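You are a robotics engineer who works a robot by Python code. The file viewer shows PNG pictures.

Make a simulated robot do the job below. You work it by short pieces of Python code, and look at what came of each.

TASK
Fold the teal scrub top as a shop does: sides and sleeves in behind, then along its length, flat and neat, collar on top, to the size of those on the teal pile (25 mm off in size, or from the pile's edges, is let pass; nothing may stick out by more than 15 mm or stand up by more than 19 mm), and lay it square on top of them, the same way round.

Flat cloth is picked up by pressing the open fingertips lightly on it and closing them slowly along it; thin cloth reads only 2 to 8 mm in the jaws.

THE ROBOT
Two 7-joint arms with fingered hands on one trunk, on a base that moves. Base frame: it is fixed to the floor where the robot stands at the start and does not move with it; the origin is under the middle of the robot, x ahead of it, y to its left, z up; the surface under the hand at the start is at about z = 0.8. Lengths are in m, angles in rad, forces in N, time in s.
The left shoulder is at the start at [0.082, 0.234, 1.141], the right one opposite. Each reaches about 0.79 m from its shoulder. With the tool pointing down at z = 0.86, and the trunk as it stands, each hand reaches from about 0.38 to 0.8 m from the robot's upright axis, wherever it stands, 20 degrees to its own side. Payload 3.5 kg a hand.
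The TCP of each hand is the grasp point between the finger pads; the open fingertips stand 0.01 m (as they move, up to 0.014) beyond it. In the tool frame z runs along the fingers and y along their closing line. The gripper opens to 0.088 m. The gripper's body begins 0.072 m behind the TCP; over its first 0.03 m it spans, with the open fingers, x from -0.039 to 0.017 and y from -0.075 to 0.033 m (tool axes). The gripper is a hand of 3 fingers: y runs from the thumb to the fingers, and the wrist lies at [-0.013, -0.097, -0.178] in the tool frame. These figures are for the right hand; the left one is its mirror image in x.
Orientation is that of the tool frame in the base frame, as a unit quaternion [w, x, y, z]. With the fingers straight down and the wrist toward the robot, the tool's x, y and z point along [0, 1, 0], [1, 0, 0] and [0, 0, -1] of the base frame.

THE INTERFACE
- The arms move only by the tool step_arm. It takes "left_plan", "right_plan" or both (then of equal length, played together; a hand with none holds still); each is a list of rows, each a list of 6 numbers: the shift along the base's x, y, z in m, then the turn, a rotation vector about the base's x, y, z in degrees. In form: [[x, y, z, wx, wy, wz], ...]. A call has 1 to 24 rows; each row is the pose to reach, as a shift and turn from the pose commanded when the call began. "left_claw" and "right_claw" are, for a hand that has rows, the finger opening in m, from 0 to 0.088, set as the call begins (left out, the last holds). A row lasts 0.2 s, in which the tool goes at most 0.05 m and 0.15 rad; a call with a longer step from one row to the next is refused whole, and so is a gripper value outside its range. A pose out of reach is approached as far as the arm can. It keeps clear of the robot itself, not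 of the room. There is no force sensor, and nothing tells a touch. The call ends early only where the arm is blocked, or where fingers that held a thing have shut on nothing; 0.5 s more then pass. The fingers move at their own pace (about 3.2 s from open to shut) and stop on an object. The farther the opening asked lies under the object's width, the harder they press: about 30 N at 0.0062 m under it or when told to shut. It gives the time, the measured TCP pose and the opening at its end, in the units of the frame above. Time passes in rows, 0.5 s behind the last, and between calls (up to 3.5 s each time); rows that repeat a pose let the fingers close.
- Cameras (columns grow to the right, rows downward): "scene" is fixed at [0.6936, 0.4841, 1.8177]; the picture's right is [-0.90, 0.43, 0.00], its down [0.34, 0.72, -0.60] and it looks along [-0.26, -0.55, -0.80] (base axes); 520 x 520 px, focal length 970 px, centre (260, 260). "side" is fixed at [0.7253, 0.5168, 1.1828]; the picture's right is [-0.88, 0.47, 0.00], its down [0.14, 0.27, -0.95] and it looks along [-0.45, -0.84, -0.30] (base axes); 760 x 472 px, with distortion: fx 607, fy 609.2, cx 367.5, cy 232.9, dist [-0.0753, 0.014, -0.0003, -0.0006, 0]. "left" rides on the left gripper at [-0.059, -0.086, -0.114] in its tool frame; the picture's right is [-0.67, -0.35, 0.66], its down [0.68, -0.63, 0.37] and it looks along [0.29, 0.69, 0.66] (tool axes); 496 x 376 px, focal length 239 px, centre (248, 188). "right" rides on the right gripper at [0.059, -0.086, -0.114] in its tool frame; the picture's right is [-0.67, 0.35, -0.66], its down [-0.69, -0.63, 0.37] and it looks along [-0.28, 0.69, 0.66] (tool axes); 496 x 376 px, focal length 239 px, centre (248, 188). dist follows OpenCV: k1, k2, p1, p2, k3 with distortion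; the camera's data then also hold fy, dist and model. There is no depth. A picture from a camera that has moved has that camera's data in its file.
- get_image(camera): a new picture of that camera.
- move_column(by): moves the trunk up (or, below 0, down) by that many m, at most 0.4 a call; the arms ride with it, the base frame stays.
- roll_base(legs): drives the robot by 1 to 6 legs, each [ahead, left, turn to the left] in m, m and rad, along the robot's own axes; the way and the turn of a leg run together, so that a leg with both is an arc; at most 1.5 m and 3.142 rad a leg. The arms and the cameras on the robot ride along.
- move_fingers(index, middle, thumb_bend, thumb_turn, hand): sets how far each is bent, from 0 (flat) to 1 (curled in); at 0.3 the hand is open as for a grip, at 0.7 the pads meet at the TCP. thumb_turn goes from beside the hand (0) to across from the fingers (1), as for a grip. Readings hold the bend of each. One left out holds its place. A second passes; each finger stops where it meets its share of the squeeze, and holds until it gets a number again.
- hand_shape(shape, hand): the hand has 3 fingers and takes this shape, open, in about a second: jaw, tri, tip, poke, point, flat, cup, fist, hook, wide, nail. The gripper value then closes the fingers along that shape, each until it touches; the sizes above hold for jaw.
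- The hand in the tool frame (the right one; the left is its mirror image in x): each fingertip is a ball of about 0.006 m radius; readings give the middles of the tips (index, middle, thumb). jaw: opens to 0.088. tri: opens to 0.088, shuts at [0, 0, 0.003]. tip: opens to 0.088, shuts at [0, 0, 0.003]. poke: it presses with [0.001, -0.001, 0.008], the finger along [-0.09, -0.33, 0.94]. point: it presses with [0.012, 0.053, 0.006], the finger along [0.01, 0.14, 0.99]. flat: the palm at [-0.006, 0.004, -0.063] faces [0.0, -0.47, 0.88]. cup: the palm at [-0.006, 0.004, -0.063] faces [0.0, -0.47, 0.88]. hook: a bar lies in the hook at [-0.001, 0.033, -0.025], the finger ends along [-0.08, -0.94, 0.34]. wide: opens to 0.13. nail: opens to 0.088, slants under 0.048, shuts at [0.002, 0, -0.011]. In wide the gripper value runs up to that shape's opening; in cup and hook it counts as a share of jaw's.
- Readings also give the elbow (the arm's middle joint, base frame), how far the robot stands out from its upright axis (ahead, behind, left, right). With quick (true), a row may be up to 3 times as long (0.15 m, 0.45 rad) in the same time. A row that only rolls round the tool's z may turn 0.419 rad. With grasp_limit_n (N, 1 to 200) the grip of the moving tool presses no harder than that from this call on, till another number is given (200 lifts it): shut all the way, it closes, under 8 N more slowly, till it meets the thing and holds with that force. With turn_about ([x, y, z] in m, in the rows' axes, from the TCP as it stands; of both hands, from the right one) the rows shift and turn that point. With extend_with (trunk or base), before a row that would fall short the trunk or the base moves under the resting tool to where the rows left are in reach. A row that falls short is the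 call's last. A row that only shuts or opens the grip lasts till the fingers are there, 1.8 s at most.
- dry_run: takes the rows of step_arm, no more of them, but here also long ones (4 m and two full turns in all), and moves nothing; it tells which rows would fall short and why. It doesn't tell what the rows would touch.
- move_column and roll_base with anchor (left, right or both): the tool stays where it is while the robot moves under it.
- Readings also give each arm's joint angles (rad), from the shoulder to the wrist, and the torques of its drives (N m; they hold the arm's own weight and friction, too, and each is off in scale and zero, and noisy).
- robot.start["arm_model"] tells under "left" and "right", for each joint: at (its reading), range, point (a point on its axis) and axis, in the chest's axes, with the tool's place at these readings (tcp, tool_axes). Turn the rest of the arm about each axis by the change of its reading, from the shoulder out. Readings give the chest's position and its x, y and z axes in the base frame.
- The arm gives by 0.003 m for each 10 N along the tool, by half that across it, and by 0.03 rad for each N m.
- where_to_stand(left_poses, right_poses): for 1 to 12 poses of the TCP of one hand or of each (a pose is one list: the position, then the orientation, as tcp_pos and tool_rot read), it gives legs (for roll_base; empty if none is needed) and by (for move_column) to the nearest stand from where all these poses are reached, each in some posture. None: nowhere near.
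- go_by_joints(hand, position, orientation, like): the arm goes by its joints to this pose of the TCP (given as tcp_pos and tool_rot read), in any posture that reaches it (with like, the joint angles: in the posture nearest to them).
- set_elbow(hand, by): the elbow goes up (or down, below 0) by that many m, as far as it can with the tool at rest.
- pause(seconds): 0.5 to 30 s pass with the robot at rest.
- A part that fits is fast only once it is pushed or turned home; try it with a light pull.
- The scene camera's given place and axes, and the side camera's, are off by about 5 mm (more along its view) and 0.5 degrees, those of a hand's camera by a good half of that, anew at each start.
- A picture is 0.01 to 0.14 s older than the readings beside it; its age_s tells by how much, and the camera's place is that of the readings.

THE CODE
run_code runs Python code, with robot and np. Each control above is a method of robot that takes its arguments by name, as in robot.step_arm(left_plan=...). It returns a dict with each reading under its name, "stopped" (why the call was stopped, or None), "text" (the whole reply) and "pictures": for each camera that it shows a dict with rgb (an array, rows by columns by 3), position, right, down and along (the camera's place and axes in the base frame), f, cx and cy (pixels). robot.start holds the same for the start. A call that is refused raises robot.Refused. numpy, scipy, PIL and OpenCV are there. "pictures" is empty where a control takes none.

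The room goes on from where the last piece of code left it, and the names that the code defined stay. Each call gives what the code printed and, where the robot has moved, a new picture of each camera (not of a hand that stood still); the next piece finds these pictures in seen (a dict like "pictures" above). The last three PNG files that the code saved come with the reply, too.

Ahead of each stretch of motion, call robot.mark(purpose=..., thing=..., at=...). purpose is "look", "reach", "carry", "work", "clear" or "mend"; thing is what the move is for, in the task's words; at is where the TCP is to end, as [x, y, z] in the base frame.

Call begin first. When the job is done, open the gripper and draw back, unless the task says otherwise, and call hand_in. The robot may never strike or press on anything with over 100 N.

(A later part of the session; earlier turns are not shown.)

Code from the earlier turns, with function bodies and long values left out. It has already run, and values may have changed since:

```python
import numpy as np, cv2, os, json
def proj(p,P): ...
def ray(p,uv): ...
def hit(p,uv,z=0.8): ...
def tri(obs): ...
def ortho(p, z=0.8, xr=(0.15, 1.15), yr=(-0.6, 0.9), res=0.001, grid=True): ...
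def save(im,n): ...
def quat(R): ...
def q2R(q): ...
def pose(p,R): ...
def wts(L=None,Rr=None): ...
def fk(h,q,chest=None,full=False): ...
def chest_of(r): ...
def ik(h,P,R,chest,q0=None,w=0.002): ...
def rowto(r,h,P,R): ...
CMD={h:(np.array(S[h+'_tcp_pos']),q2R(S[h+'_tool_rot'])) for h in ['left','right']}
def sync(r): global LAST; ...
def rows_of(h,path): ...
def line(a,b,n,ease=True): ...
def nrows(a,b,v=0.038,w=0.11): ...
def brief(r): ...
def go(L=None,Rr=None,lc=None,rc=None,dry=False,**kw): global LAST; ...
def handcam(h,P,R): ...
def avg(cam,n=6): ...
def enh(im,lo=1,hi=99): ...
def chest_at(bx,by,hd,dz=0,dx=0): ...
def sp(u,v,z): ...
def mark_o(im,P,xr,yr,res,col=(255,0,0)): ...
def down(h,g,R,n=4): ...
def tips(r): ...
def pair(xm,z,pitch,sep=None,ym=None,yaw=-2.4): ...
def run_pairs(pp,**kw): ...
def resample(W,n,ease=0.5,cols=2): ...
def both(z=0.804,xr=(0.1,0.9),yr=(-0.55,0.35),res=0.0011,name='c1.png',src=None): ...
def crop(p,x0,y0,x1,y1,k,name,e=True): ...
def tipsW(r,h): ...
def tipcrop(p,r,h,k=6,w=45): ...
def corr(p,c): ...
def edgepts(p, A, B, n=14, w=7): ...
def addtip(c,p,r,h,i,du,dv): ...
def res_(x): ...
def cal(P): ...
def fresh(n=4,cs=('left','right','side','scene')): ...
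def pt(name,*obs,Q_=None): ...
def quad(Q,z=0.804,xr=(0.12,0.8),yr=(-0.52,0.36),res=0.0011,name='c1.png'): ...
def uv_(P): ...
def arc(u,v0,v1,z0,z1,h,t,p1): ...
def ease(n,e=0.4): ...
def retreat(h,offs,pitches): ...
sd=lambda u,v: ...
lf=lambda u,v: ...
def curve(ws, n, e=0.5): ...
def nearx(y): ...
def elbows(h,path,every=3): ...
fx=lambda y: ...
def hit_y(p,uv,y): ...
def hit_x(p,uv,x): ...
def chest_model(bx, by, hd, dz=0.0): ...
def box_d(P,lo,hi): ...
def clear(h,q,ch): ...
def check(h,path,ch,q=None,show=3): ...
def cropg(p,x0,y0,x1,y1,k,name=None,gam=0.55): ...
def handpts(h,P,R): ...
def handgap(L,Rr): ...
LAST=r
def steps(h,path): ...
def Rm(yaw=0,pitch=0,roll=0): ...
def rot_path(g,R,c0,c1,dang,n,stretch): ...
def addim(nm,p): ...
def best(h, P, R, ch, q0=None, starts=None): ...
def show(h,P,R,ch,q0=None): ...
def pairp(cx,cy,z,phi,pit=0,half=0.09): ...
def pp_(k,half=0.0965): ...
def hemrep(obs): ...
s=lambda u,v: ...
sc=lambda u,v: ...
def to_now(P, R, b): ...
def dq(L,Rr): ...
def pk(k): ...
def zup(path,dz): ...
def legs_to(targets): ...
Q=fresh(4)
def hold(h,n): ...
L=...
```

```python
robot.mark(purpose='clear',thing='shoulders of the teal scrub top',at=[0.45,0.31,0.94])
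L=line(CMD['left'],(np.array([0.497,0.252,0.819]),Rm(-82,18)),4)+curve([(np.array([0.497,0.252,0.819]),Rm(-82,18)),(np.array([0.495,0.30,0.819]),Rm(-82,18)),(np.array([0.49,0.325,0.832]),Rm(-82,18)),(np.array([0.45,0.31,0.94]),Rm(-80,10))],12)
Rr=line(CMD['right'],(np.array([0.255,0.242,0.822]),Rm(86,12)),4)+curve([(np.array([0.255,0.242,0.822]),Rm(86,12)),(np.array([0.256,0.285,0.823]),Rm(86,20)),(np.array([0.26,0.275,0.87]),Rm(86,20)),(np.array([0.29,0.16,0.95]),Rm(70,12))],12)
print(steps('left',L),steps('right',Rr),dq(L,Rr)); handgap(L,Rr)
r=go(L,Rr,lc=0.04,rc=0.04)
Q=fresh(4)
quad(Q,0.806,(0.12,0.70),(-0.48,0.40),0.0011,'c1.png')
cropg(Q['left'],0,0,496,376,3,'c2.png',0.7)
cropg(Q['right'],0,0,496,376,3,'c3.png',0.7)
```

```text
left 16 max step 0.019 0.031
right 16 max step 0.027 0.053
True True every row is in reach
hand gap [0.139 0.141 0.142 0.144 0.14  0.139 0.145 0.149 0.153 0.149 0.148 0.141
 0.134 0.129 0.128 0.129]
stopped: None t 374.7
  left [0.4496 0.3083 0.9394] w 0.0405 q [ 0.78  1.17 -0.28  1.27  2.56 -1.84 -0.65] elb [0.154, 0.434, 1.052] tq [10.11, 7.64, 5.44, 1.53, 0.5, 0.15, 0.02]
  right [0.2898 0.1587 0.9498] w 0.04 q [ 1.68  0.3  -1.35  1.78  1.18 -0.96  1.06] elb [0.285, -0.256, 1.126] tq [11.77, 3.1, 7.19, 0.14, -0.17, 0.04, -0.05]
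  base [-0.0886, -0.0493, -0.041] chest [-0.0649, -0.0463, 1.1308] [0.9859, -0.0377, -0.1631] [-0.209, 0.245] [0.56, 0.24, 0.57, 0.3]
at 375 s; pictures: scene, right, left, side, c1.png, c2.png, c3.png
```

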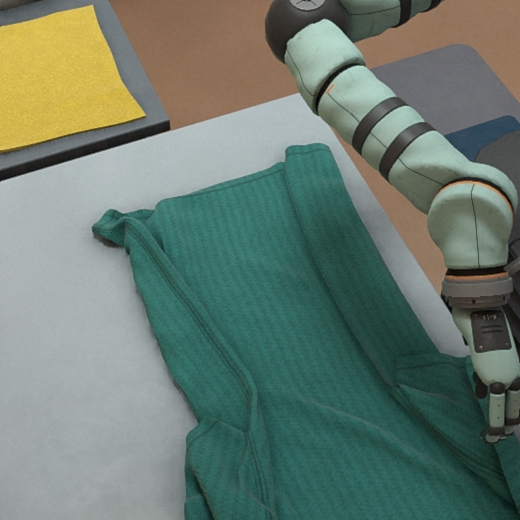

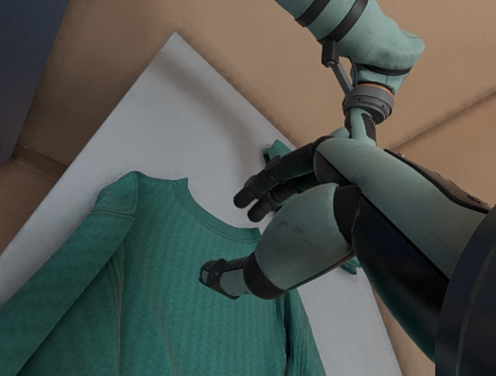

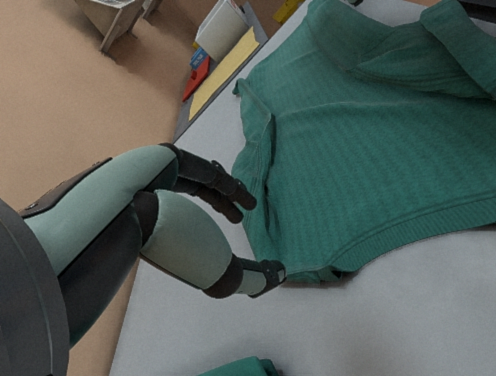

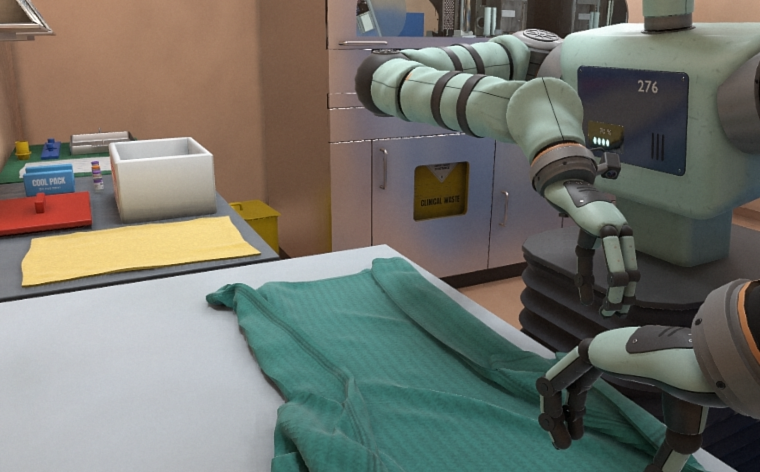

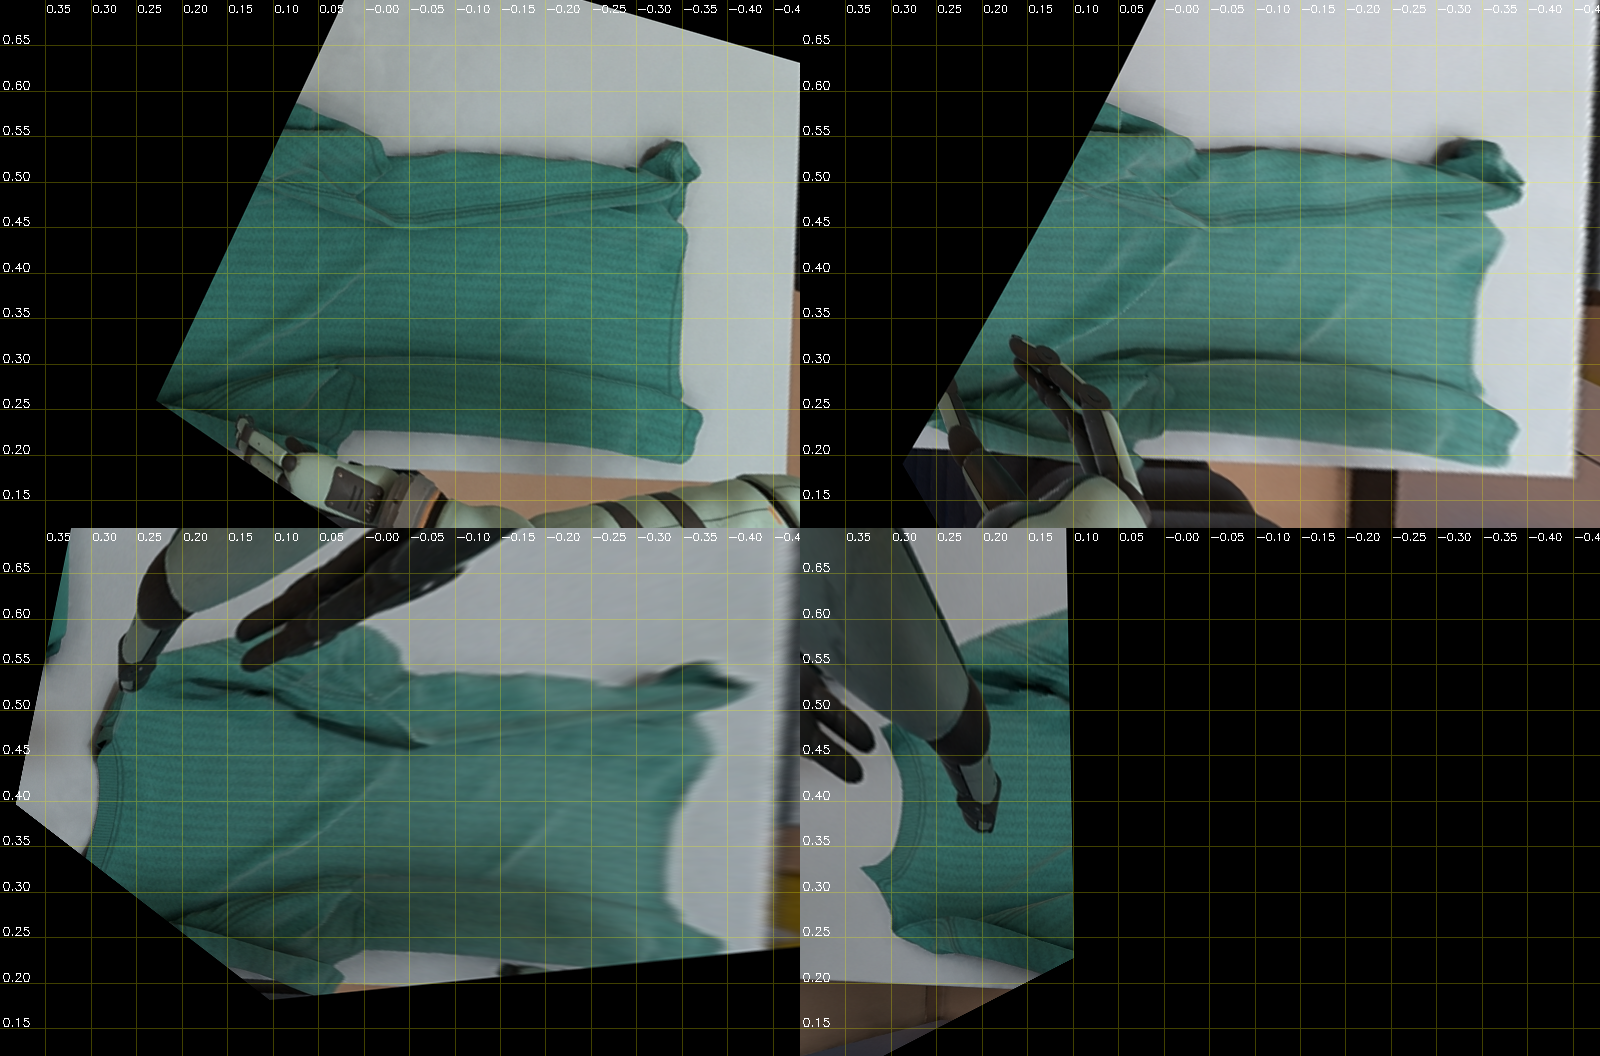

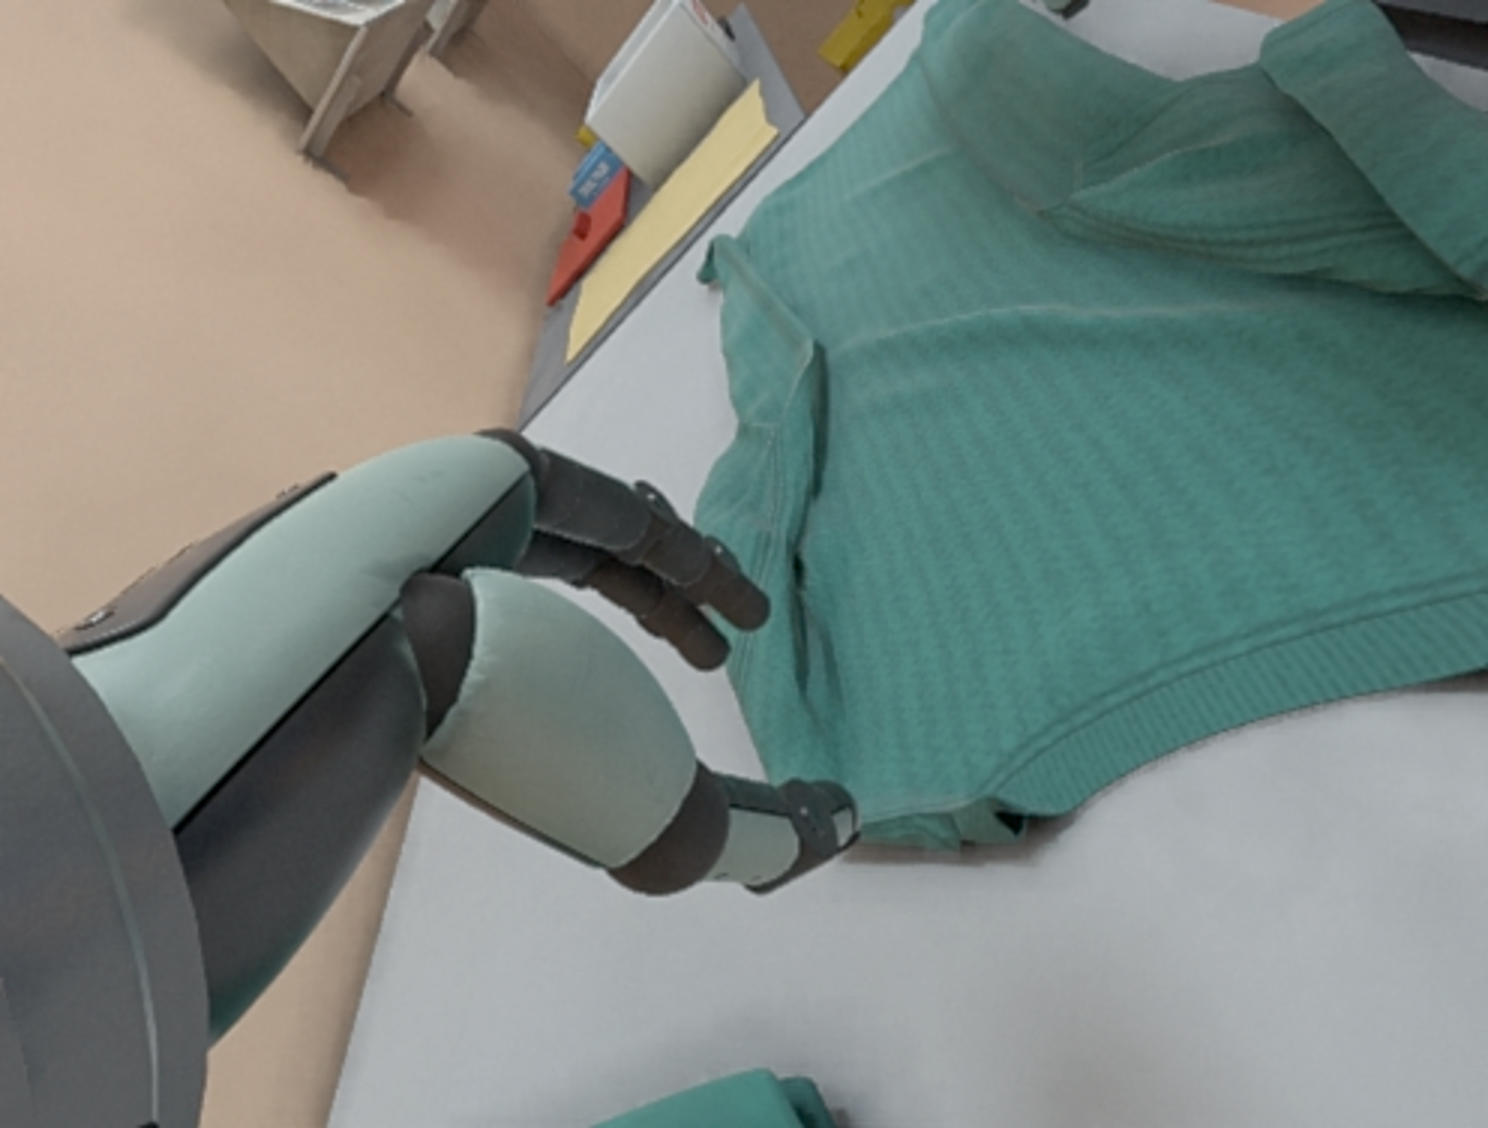

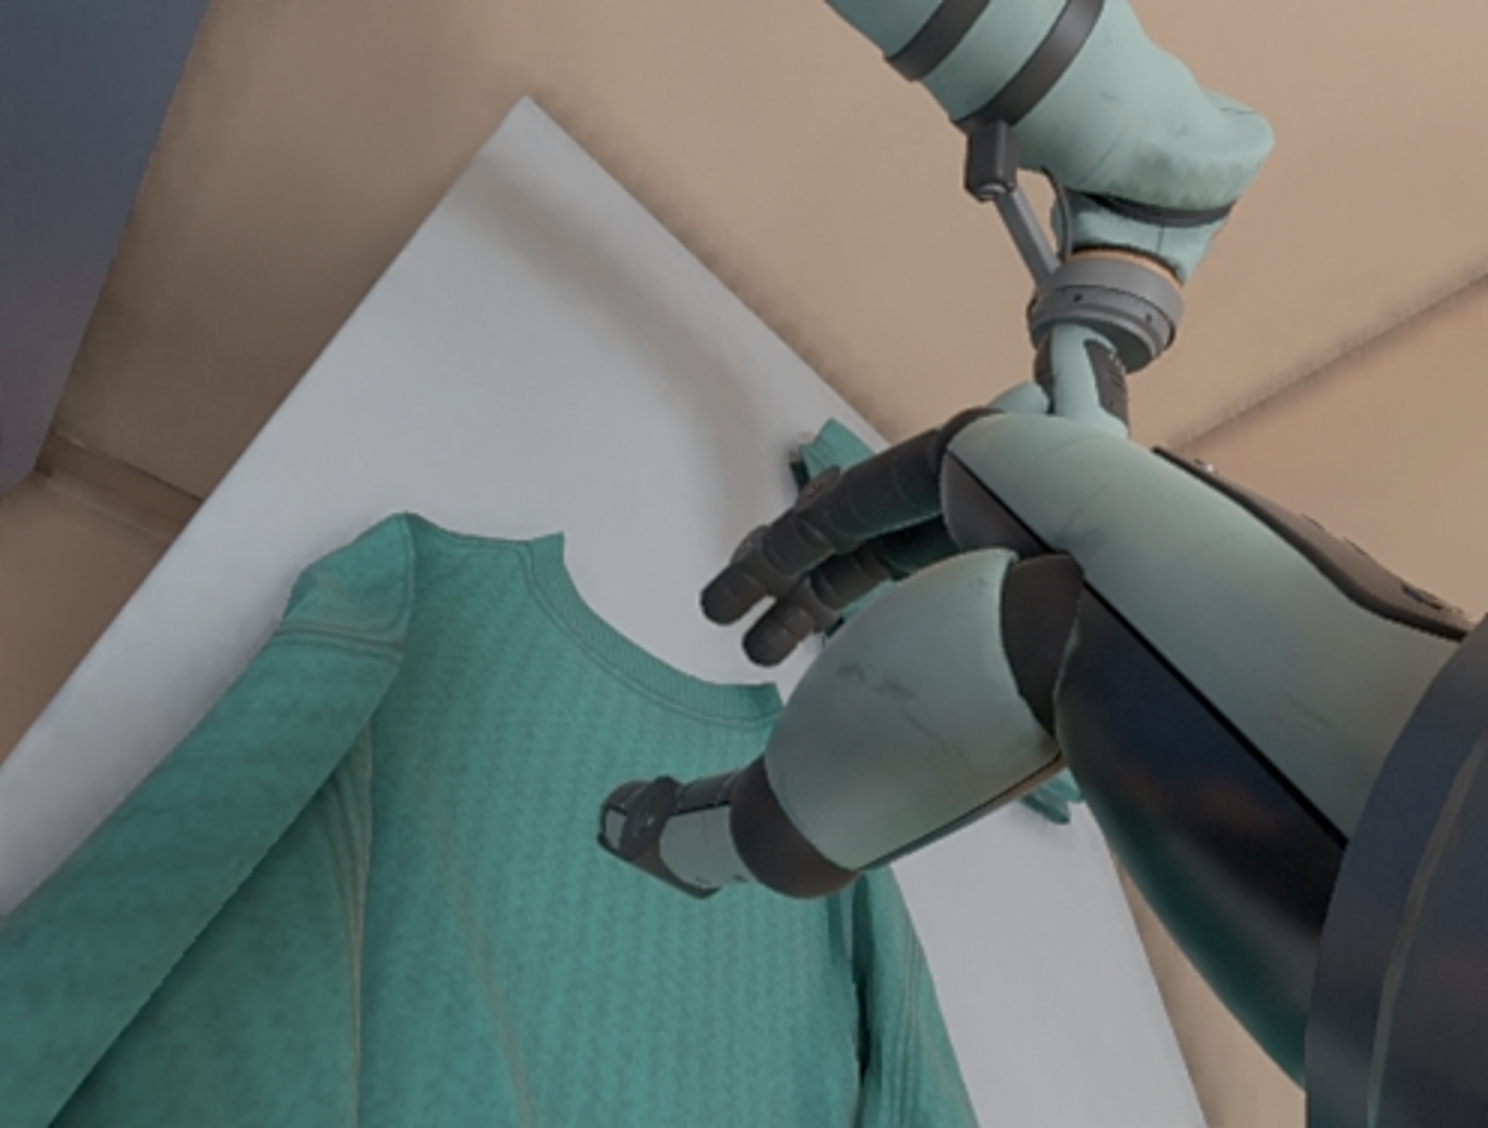

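```python
a=cropg(Q['scene'],370,320,520,470,5,None,0.7)
b=cropg(Q['side'],470,320,620,470,5,None,0.7)
save(np.hstack([a,b]),'c1.png')
cropg(Q['left'],300,0,496,130,7,'c2.png',0.7)
a=cropg(Q['scene'],260,120,360,220,7,None,0.7)
b=cropg(Q['side'],345,225,445,325,7,None,0.7)
c=cropg(Q['scene'],80,180,180,280,7,None,0.7)
d=cropg(Q['side'],195,255,295,355,7,None,0.7)
save(np.vstack([np.hstack([a,b]),np.hstack([c,d])]),'c3.png')
```

```text
at 375 s; pictures: c1.png, c2.png, c3.png
```

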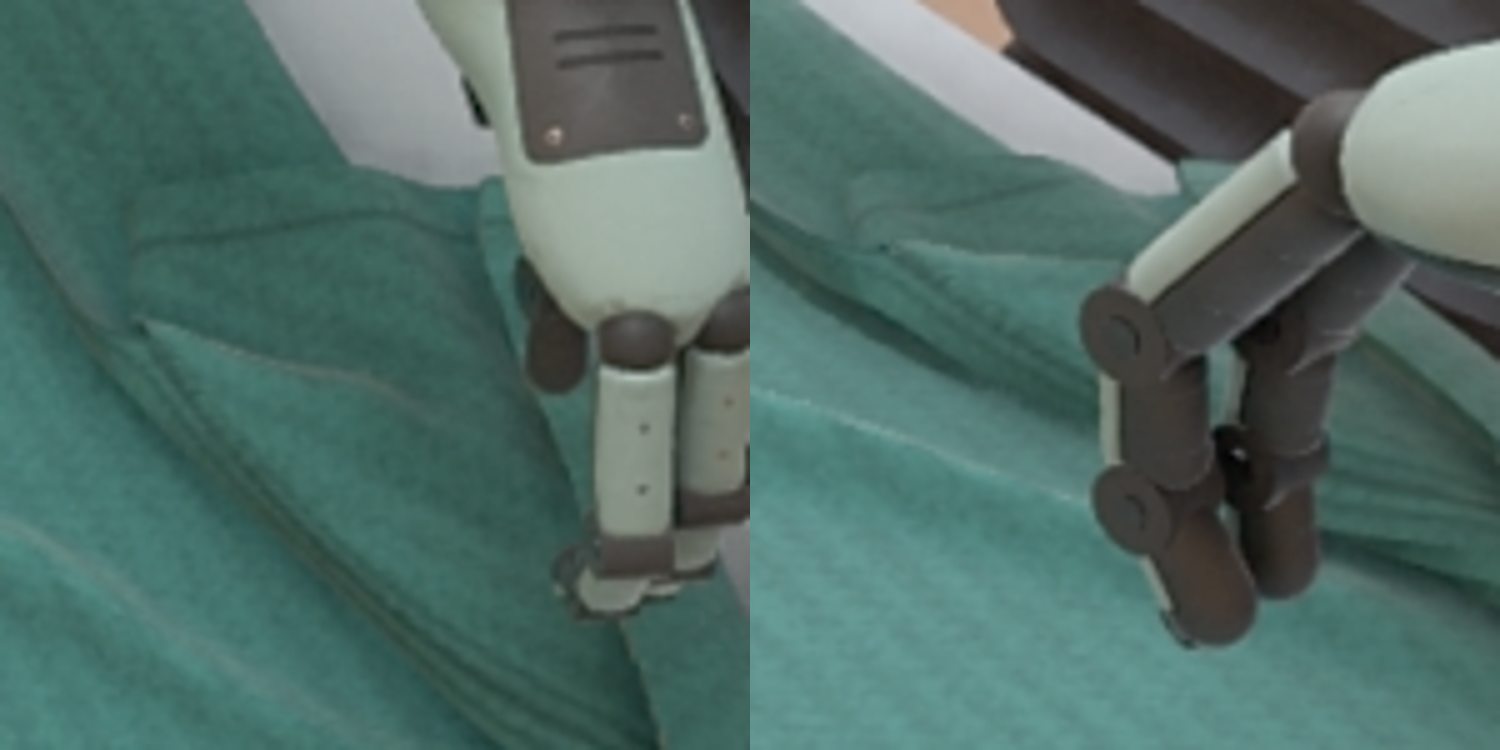

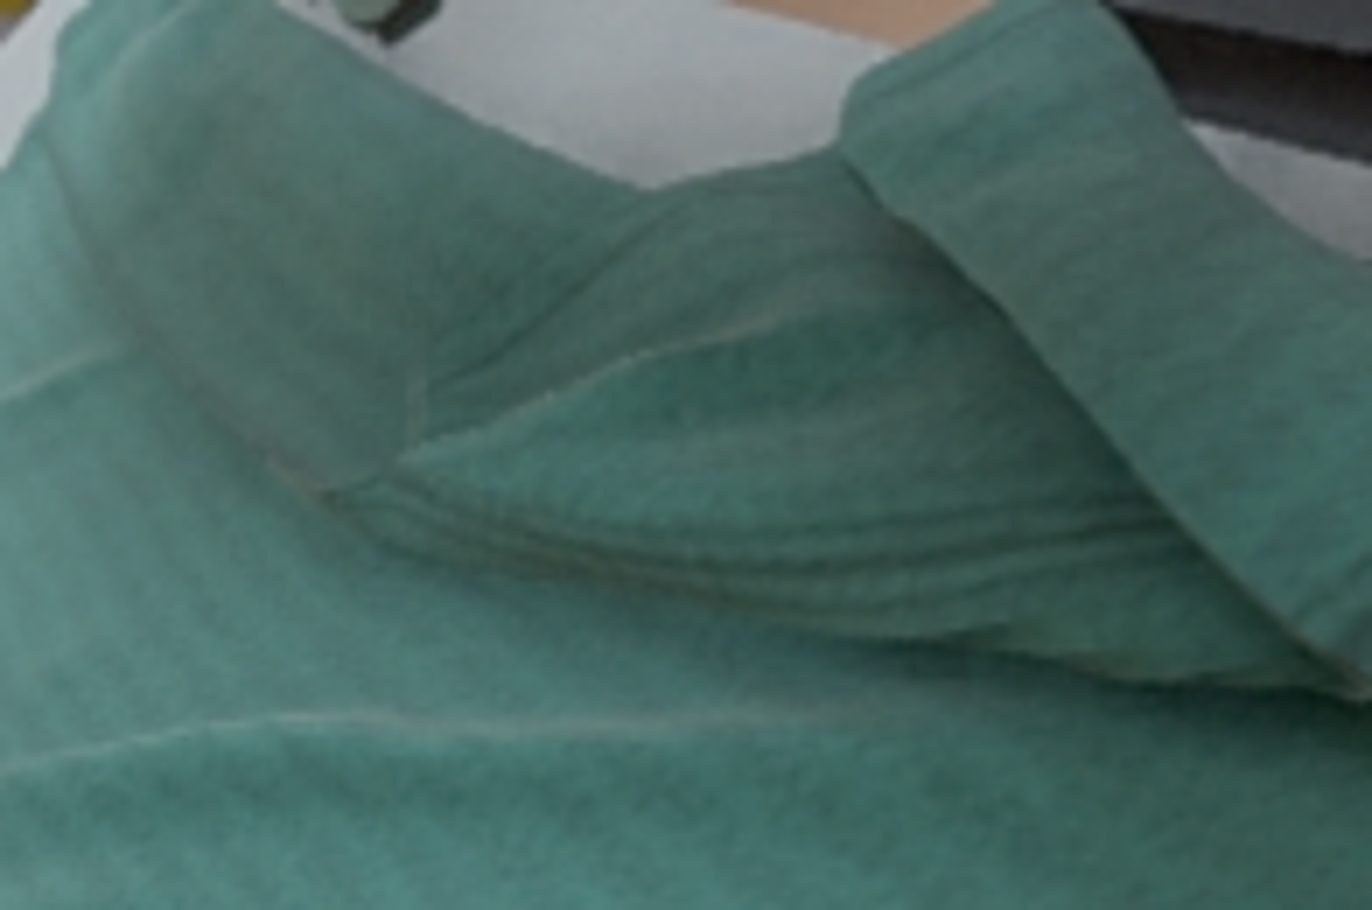

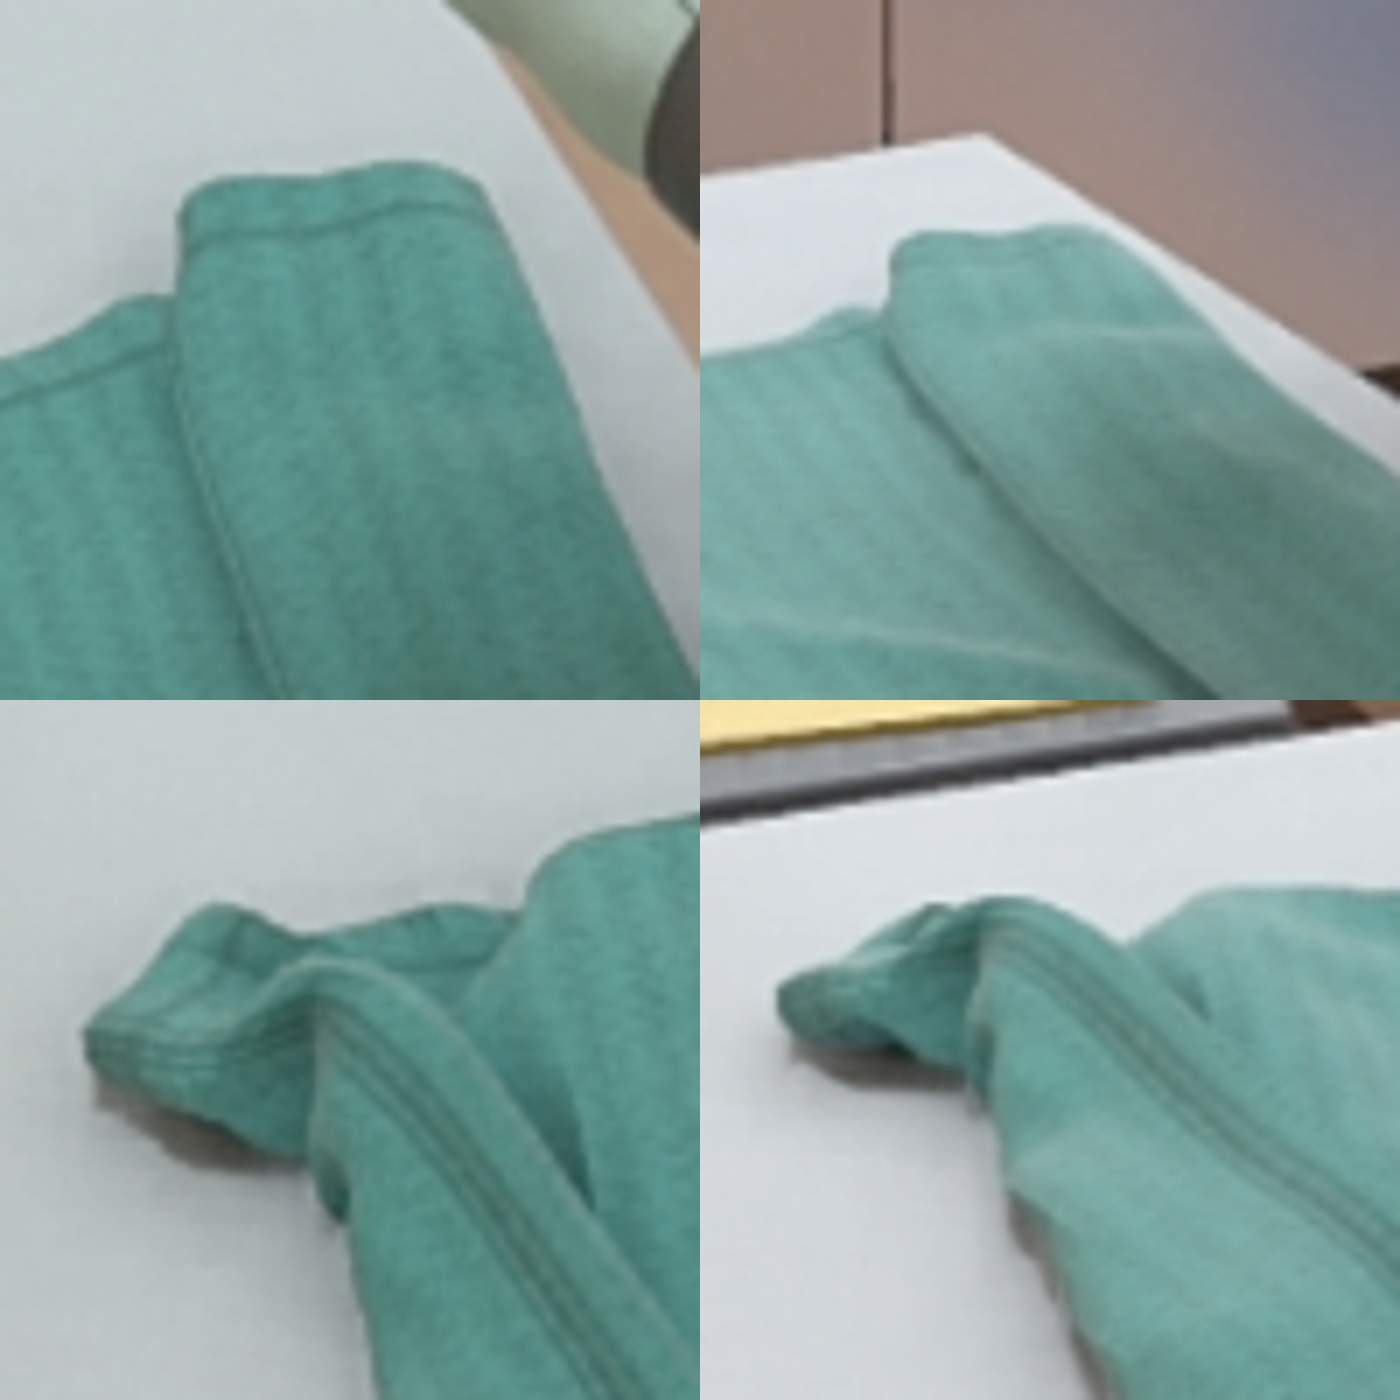

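```python
pt('near tip',('scene',(466.4,356)),('side',(556,352.4)),('left',(420.7,13.6)))
pt('near tip sc/side',('scene',(466.4,356)),('side',(556,352.4)))
pt('near underarm',('scene',(370+140/5,320+320/5)),('side',(470+135/5,320+246/5)),('left',(300+395/7,465/7)))
pt('near hem flap corner',('scene',(287.1,147.9)),('side',(373.6,259.3)))
pt('near hem crease corner',('scene',(328.6,146.4)),('side',(403.6,258.1)))
pt('near hem hump',('scene',(260+400/7,120+162/7)),('side',(345+360/7,225+225/7)))
pt('far hem corner',('scene',(92.6,227.9)),('side',(206.4,296.4)))
pt('far hump',('scene',(127.1,217.9)),('side',(237.9,283.6)))
pt('far hem peak',('scene',(80+215/7,180+203/7)),('side',(195+235/7,255+205/7)))
pt('band armhole',('left',(493,98)),('right',(403/3,660/3)))
for nm,uv in [('near collar tip',(563/3,535/3)),('near sh corner',(405/3,515/3)),('far collar',(775/3,685/3)),('band outer',(290/3,590/3))]:
    print(nm,np.round(hit(Q['right'],uv,0.806),3),np.round(hit(Q['right'],uv,0.815),3))
for uv in [(1090/7+300,0),(1180/7+300,120/7),(1260/7+300,215/7)]:
    print(np.round(hit(Q['left'],uv,0.815),3))
for uv in [(1000/7+300,305/7),(1170/7+300,510/7),(845/7+300,155/7)]:
    print('inner edge',np.round(hit(Q['left'],uv,0.82),3))
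```

```text
near tip [0.2094 0.0355 0.815 ] [0.0042 0.0023 0.0062]
near tip sc/side [0.204  0.0333 0.8134] [0. 0.]
near underarm [0.3039 0.0369 0.82  ] [0.0038 0.0018 0.0048]
near hem flap corner [ 0.2486 -0.3618  0.8157] [0.0001 0.0001]
near hem crease corner [ 0.1966 -0.3413  0.8155] [0.0026 0.0026]
near hem hump [ 0.2067 -0.3528  0.8153] [0.0007 0.0007]
far hem corner [ 0.5449 -0.3428  0.8137] [0.0013 0.0013]
far hump [ 0.5009 -0.3236  0.8331] [0.0006 0.0006]
far hem peak [ 0.5102 -0.3554  0.8219] [0.0023 0.0023]
band armhole [0.2716 0.2236 0.8194] [0.0017 0.0017]
near collar tip [0.328 0.332 0.806] [0.323 0.323 0.815]
near sh corner [0.257 0.296 0.806] [0.255 0.288 0.815]
far collar [0.481 0.31  0.806] [0.471 0.301 0.815]
band outer [0.232 0.242 0.806] [0.231 0.236 0.815]
[0.194 0.069 0.815]
[0.211 0.11  0.815]
[0.221 0.139 0.815]
inner edge [0.246 0.125 0.82 ]
inner edge [0.263 0.182 0.82 ]
inner edge [0.23  0.063 0.82 ]
at 375 s; pictures: none, as the robot has not moved
```

```python
tips(LAST)
A_=lambda *a: np.array(a,float)
keysL=[(A_(0.202,0.06,0.812),Rm(-15,3)),(A_(0.33,0.11,0.92),Rm(12,10)),(A_(0.45,0.146,0.825),Rm(35,15)),(A_(0.58,0.06,0.815),Rm(10,5)),(A_(0.35,0.16,0.825),Rm(-55,0))]
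keysR=[(A_(0.225,-0.348,0.815),Rm(-15,-3)),(A_(0.27,-0.345,0.86),Rm(-10,0)),(A_(0.31,-0.345,0.82),Rm(-5,5)),(A_(0.535,-0.34,0.813),Rm(0,5)),(A_(0.41,-0.35,0.82),Rm(0,0))]
for b in [(-0.0886,-0.0493,-2.35),(-0.12,-0.06,-2.35),(-0.14,-0.08,-2.35),(-0.12,-0.12,-2.35),(-0.10,-0.14,-2.35)]:
    print(b)
    for kl,kr in zip(keysL,keysR):
        print('   ',dq([to_now(*kl,b)],[to_now(*kr,b)]))
```

```text
left [[-0.0048, 0.0256, 0.0031], [0.0097, 0.0263, 0.0032], [0.0, -0.0276, 0.002]] [0.51, 0.52, 0.51, 1.0] [ 0.08  0.18 -0.11] [-0.0004 -0.0017 -0.0006]
right [[0.0047, 0.0261, 0.0031], [-0.0084, 0.0261, 0.0032], [0.0, -0.0269, 0.0027]] [0.51, 0.52, 0.53, 1.0] [-0.09  0.14  0.1 ] [-0.0002 -0.0013 -0.0002]
(-0.0886, -0.0493, -2.35)
    left hand would fall short: row 1 (row 1: joint 4 at its end (1 is at the shoulder); short by 0.116 m and 0.349 rad; the last pose is in reach with the trunk moved by 0.0
    right hand would fall short: row 1 (row 1: joint 4 at its end (1 is at the shoulder); short by 0.204 m and 0.559 rad; another posture of the arm reaches the last pose; wi
    every row is in reach
    every row is in reach
    every row is in reach
(-0.12, -0.06, -2.35)
    left hand would fall short: row 1 (row 1: joint 4 at its end (1 is at the shoulder); short by 0.072 m and 0.244 rad; the last pose is in reach with the trunk moved by 0.0
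    every row is in reach
    every row is in reach
    every row is in reach
    every row is in reach
(-0.14, -0.08, -2.35)
    left hand would fall short: row 1 (row 1: joint 4 at its end (1 is at the shoulder); short by 0.035 m and 0.122 rad; the last pose is in reach with the trunk moved by 0.0
    every row is in reach
    every row is in reach
    every row is in reach
    every row is in reach
(-0.12, -0.12, -2.35)
    left hand would fall short: row 1 (row 1: joint 4 at its end (1 is at the shoulder); short by 0.057 m and 0.209 rad; the last pose is in reach with the trunk moved by 0.0
    every row is in reach
    every row is in reach
    every row is in reach
    every row is in reach
(-0.1, -0.14, -2.35)
    left hand would fall short: row 1 (row 1: joint 4 at its end (1 is at the shoulder); short by 0.071 m and 0.262 rad; the last pose is in reach with the trunk moved by 0.0
    left hand would fall short: row 1 (row 1: joint 4 at its end (1 is at the shoulder); short by 0.008 m and 0.087 rad; the last pose is in reach with the trunk moved by 0.0
    every row is in reach
    every row is in reach
    every row is in reach
at 375 s; pictures: scene, side
```

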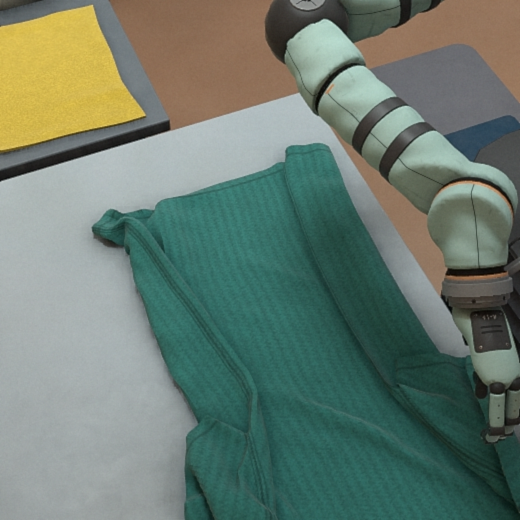

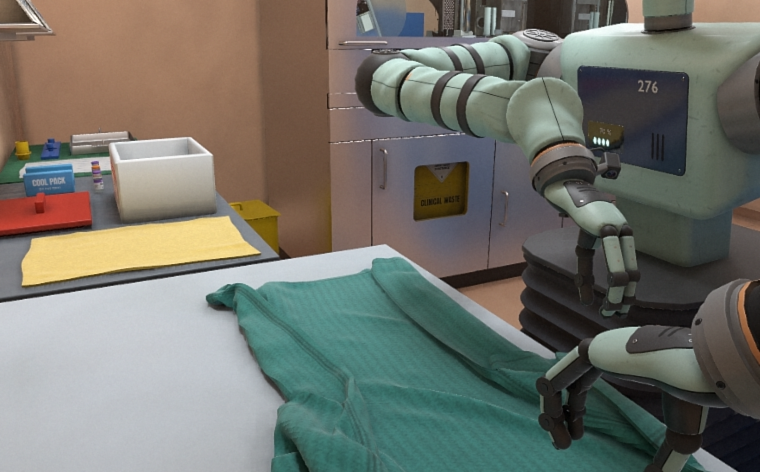

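```python
for b,dz in [((-0.13,-0.10),0.06),((-0.13,-0.10),0.10),((-0.16,-0.10),0.03),((-0.18,-0.10),0.0),((-0.15,-0.12),0.06)]:
    ch=chest_model(b[0],b[1],-0.041,dz); print('==',b,dz)
    pl=curve([(A_(0.3,0.15,0.94),Rm(-40,5)),(A_(0.2,0.06,0.88),Rm(-15,3))]+keysL[:3],16)
    check('left',pl,ch,show=4)
    pr=curve([(A_(0.3,-0.2,0.94),Rm(20,5)),(A_(0.25,-0.348,0.88),Rm(-15,-3))]+keysR[:3],16)
    check('right',pr,ch,show=0)
print(robot.dry_run(left_plan=rows_of('left',[to_now(*keysL[0],(-0.13,-0.10,-2.35))]))['text'][:500])
```

```text
== (-0.13, -0.1) 0.06
   left [0.28 0.13 0.94] err 0.0 0.0 elb [-0.02  0.34  0.97] clr [-0.06  0.16  0.38  0.14] q [ 0.2  0.8  0.   2.3  1.5 -1.7  0.5]
   left [0.2  0.06 0.88] err 0.011 1.1 elb [-0.13  0.03  0.91] clr [ 0.2   0.12  0.58 -0.03] q [-0.2 -0.4 -0.1  2.5  0.5 -1.9  0.1]
   left [0.26 0.08 0.88] err 0.0 0.0 elb [-0.1   0.03  0.9 ] clr [ 0.2   0.12  0.58 -0.03] q [-0.1 -0.4  0.   2.4  0.3 -1.7  0.3]
   left [0.39 0.13 0.89] err 0.0 0.0 elb [0.02 0.05 0.91] clr [ 0.19  0.09  0.58 -0.01] q [ 0.4 -0.3  0.2  2.  -0.1 -1.6  0.7]
   left [0.45 0.15 0.82] err 0.0 0.0 elb [0.05 0.07 0.91] clr [0.18 0.05 0.58 0.02] q [ 0.5 -0.2  0.2  1.6 -0.4 -1.3  1. ]
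left worst clear (cab,tab,wall,body) [-0.06  0.05  0.38 -0.03] maxerr 0.024
right worst clear (cab,tab,wall,body) [0.58 0.06 0.97 0.13] maxerr 0.0001
== (-0.13, -0.1) 0.1
   left [0.28 0.13 0.94] err 0.0 0.0 elb [-0.04  0.32  0.99] clr [-0.04  0.18  0.4   0.13] q [ 0.1  0.7 -0.   2.2  1.3 -1.6  0.4]
   left [0.2  0.06 0.88] err 0.0 0.0 elb [-0.13  0.23  0.94] clr [0.05 0.13 0.49 0.07] q [-0.2  0.4 -0.4  2.4  0.6 -1.7  0.8]
   left [0.26 0.08 0.88] err 0.0 0.0 elb [-0.1   0.19  0.93] clr [0.09 0.12 0.53 0.07] q [-0.1  0.2 -0.3  2.3  0.4 -1.6  0.9]
   left [0.39 0.13 0.89] err 0.0 0.0 elb [0.01 0.16 0.94] clr [0.12 0.11 0.56 0.06] q [ 0.3  0.1 -0.1  1.9  0.1 -1.6  1.1]
   left [0.45 0.15 0.82] err 0.0 0.0 elb [0.05 0.16 0.96] clr [0.13 0.05 0.56 0.06] q [ 0.4  0.1 -0.2  1.4 -0.1 -1.4  1.4]
left worst clear (cab,tab,wall,body) [-0.04  0.05  0.4   0.06] maxerr 0.0001
right worst clear (cab,tab,wall,body) [0.58 0.06 0.97 0.13] maxerr 0.0001
== (-0.16, -0.1) 0.03
   left [0.28 0.13 0.94] err 0.0 0.0 elb [-0.    0.36  0.97] clr [-0.06  0.16  0.36  0.15] q [ 0.3  0.9 -0.   2.3  1.5 -1.7  0.6]
   left [0.2  0.06 0.88] err 0.012 1.8 elb [-0.1   0.05  0.86] clr [ 0.18  0.12  0.58 -0.01] q [ 0.1 -0.3 -0.   2.5  0.7 -2.2  0.4]
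   left [0.26 0.08 0.88] err 0.0 0.0 elb [-0.08  0.06  0.86] clr [ 0.18  0.12  0.58 -0.01] q [ 0.1 -0.3  0.   2.4  0.4 -1.9  0.5]
   left [0.39 0.13 0.89] err 0.0 0.0 elb [0.03 0.08 0.88] clr [0.18 0.07 0.58 0.02] q [ 0.5 -0.2  0.2  2.   0.  -1.7  0.8]
   left [0.45 0.15 0.82] err 0.0 0.0 elb [0.05 0.1  0.89] clr [0.17 0.04 0.58 0.04] q [ 0.6 -0.1  0.1  1.6 -0.2 -1.5  1.1]
left worst clear (cab,tab,wall,body) [-0.06  0.04  0.36 -0.01] maxerr 0.0208
right worst clear (cab,tab,wall,body) [0.58 0.06 0.97 0.13] maxerr 0.0001
== (-0.18, -0.1) 0.0
   left [0.28 0.13 0.94] err 0.0 0.0 elb [0.01 0.38 0.97] clr [-0.06  0.16  0.34  0.15] q [ 0.4  1.  -0.   2.2  1.6 -1.6  0.7]
   left [0.2  0.06 0.88] err 0.014 2.7 elb [-0.06  0.09  0.83] clr [0.16 0.12 0.58 0.02] q [ 0.3 -0.1 -0.   2.5  1.  -2.5  0.8]
   left [0.26 0.08 0.88] err 0.0 0.0 elb [-0.04  0.11  0.83] clr [0.16 0.11 0.58 0.03] q [ 0.3 -0.1 -0.   2.4  0.6 -2.2  0.8]
   left [0.39 0.13 0.89] err 0.0 0.0 elb [0.05 0.13 0.86] clr [0.15 0.05 0.58 0.05] q [ 0.6  0.1  0.   2.   0.3 -2.   1.1]
   left [0.45 0.15 0.82] err 0.0 0.0 elb [0.07 0.15 0.87] clr [0.14 0.02 0.57 0.06] q [ 0.7  0.1 -0.   1.6  0.  -1.7  1.3]
left worst clear (cab,tab,wall,body) [-0.06  0.02  0.34  0.02] maxerr 0.0224
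right worst clear (cab,tab,wall,body) [0.58 0.06 0.97 0.13] maxerr 0.0
== (-0.15, -0.12) 0.06
   left [0.28 0.13 0.94] err 0.0 0.0 elb [-0.03  0.33  0.98] clr [-0.05  0.17  0.39  0.14] q [ 0.2  0.8  0.   2.2  1.5 -1.6  0.5]
   left [0.2  0.06 0.88] err 0.001 0.1 elb [-0.13  0.13  0.88] clr [0.16 0.13 0.59 0.05] q [-0.1  0.  -0.1  2.5  0.8 -2.   0.5]
   left [0.26 0.08 0.88] err 0.0 0.0 elb [-0.09  0.1   0.88] clr [0.18 0.12 0.6  0.04] q [ 0.  -0.  -0.   2.3  0.5 -1.8  0.6]
   left [0.39 0.13 0.89] err 0.0 0.0 elb [0.02 0.1  0.9 ] clr [0.18 0.09 0.6  0.05] q [ 0.4 -0.   0.1  1.9  0.1 -1.7  0.9]
   left [0.45 0.15 0.82] err 0.0 0.0 elb [0.05 0.11 0.92] clr [0.17 0.05 0.6  0.05] q [ 0.5  0.   0.   1.5 -0.2 -1.4  1.2]
left worst clear (cab,tab,wall,body) [-0.05  0.05  0.39  0.03] maxerr 0.006
right worst clear (cab,tab,wall,body) [0.58 0.06 0.97 0.13] maxerr 0.0001
left hand would fall short: row 1 (row 1: joint 4 at its end (1 is at the shoulder); short by 0.054 m and 0.192 rad; the last pose is in reach with the trunk moved by 0.05 m; with extend_with the robot looks for a place from which the rows are in reach)
left fingertips at the last pose, as now bent (base frame): [[0.267, 0.097, 0.81], [0.271, 0.111, 0.81], [0.217, 0.116, 0.809]]
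at 375 s; pictures: scene, side
```

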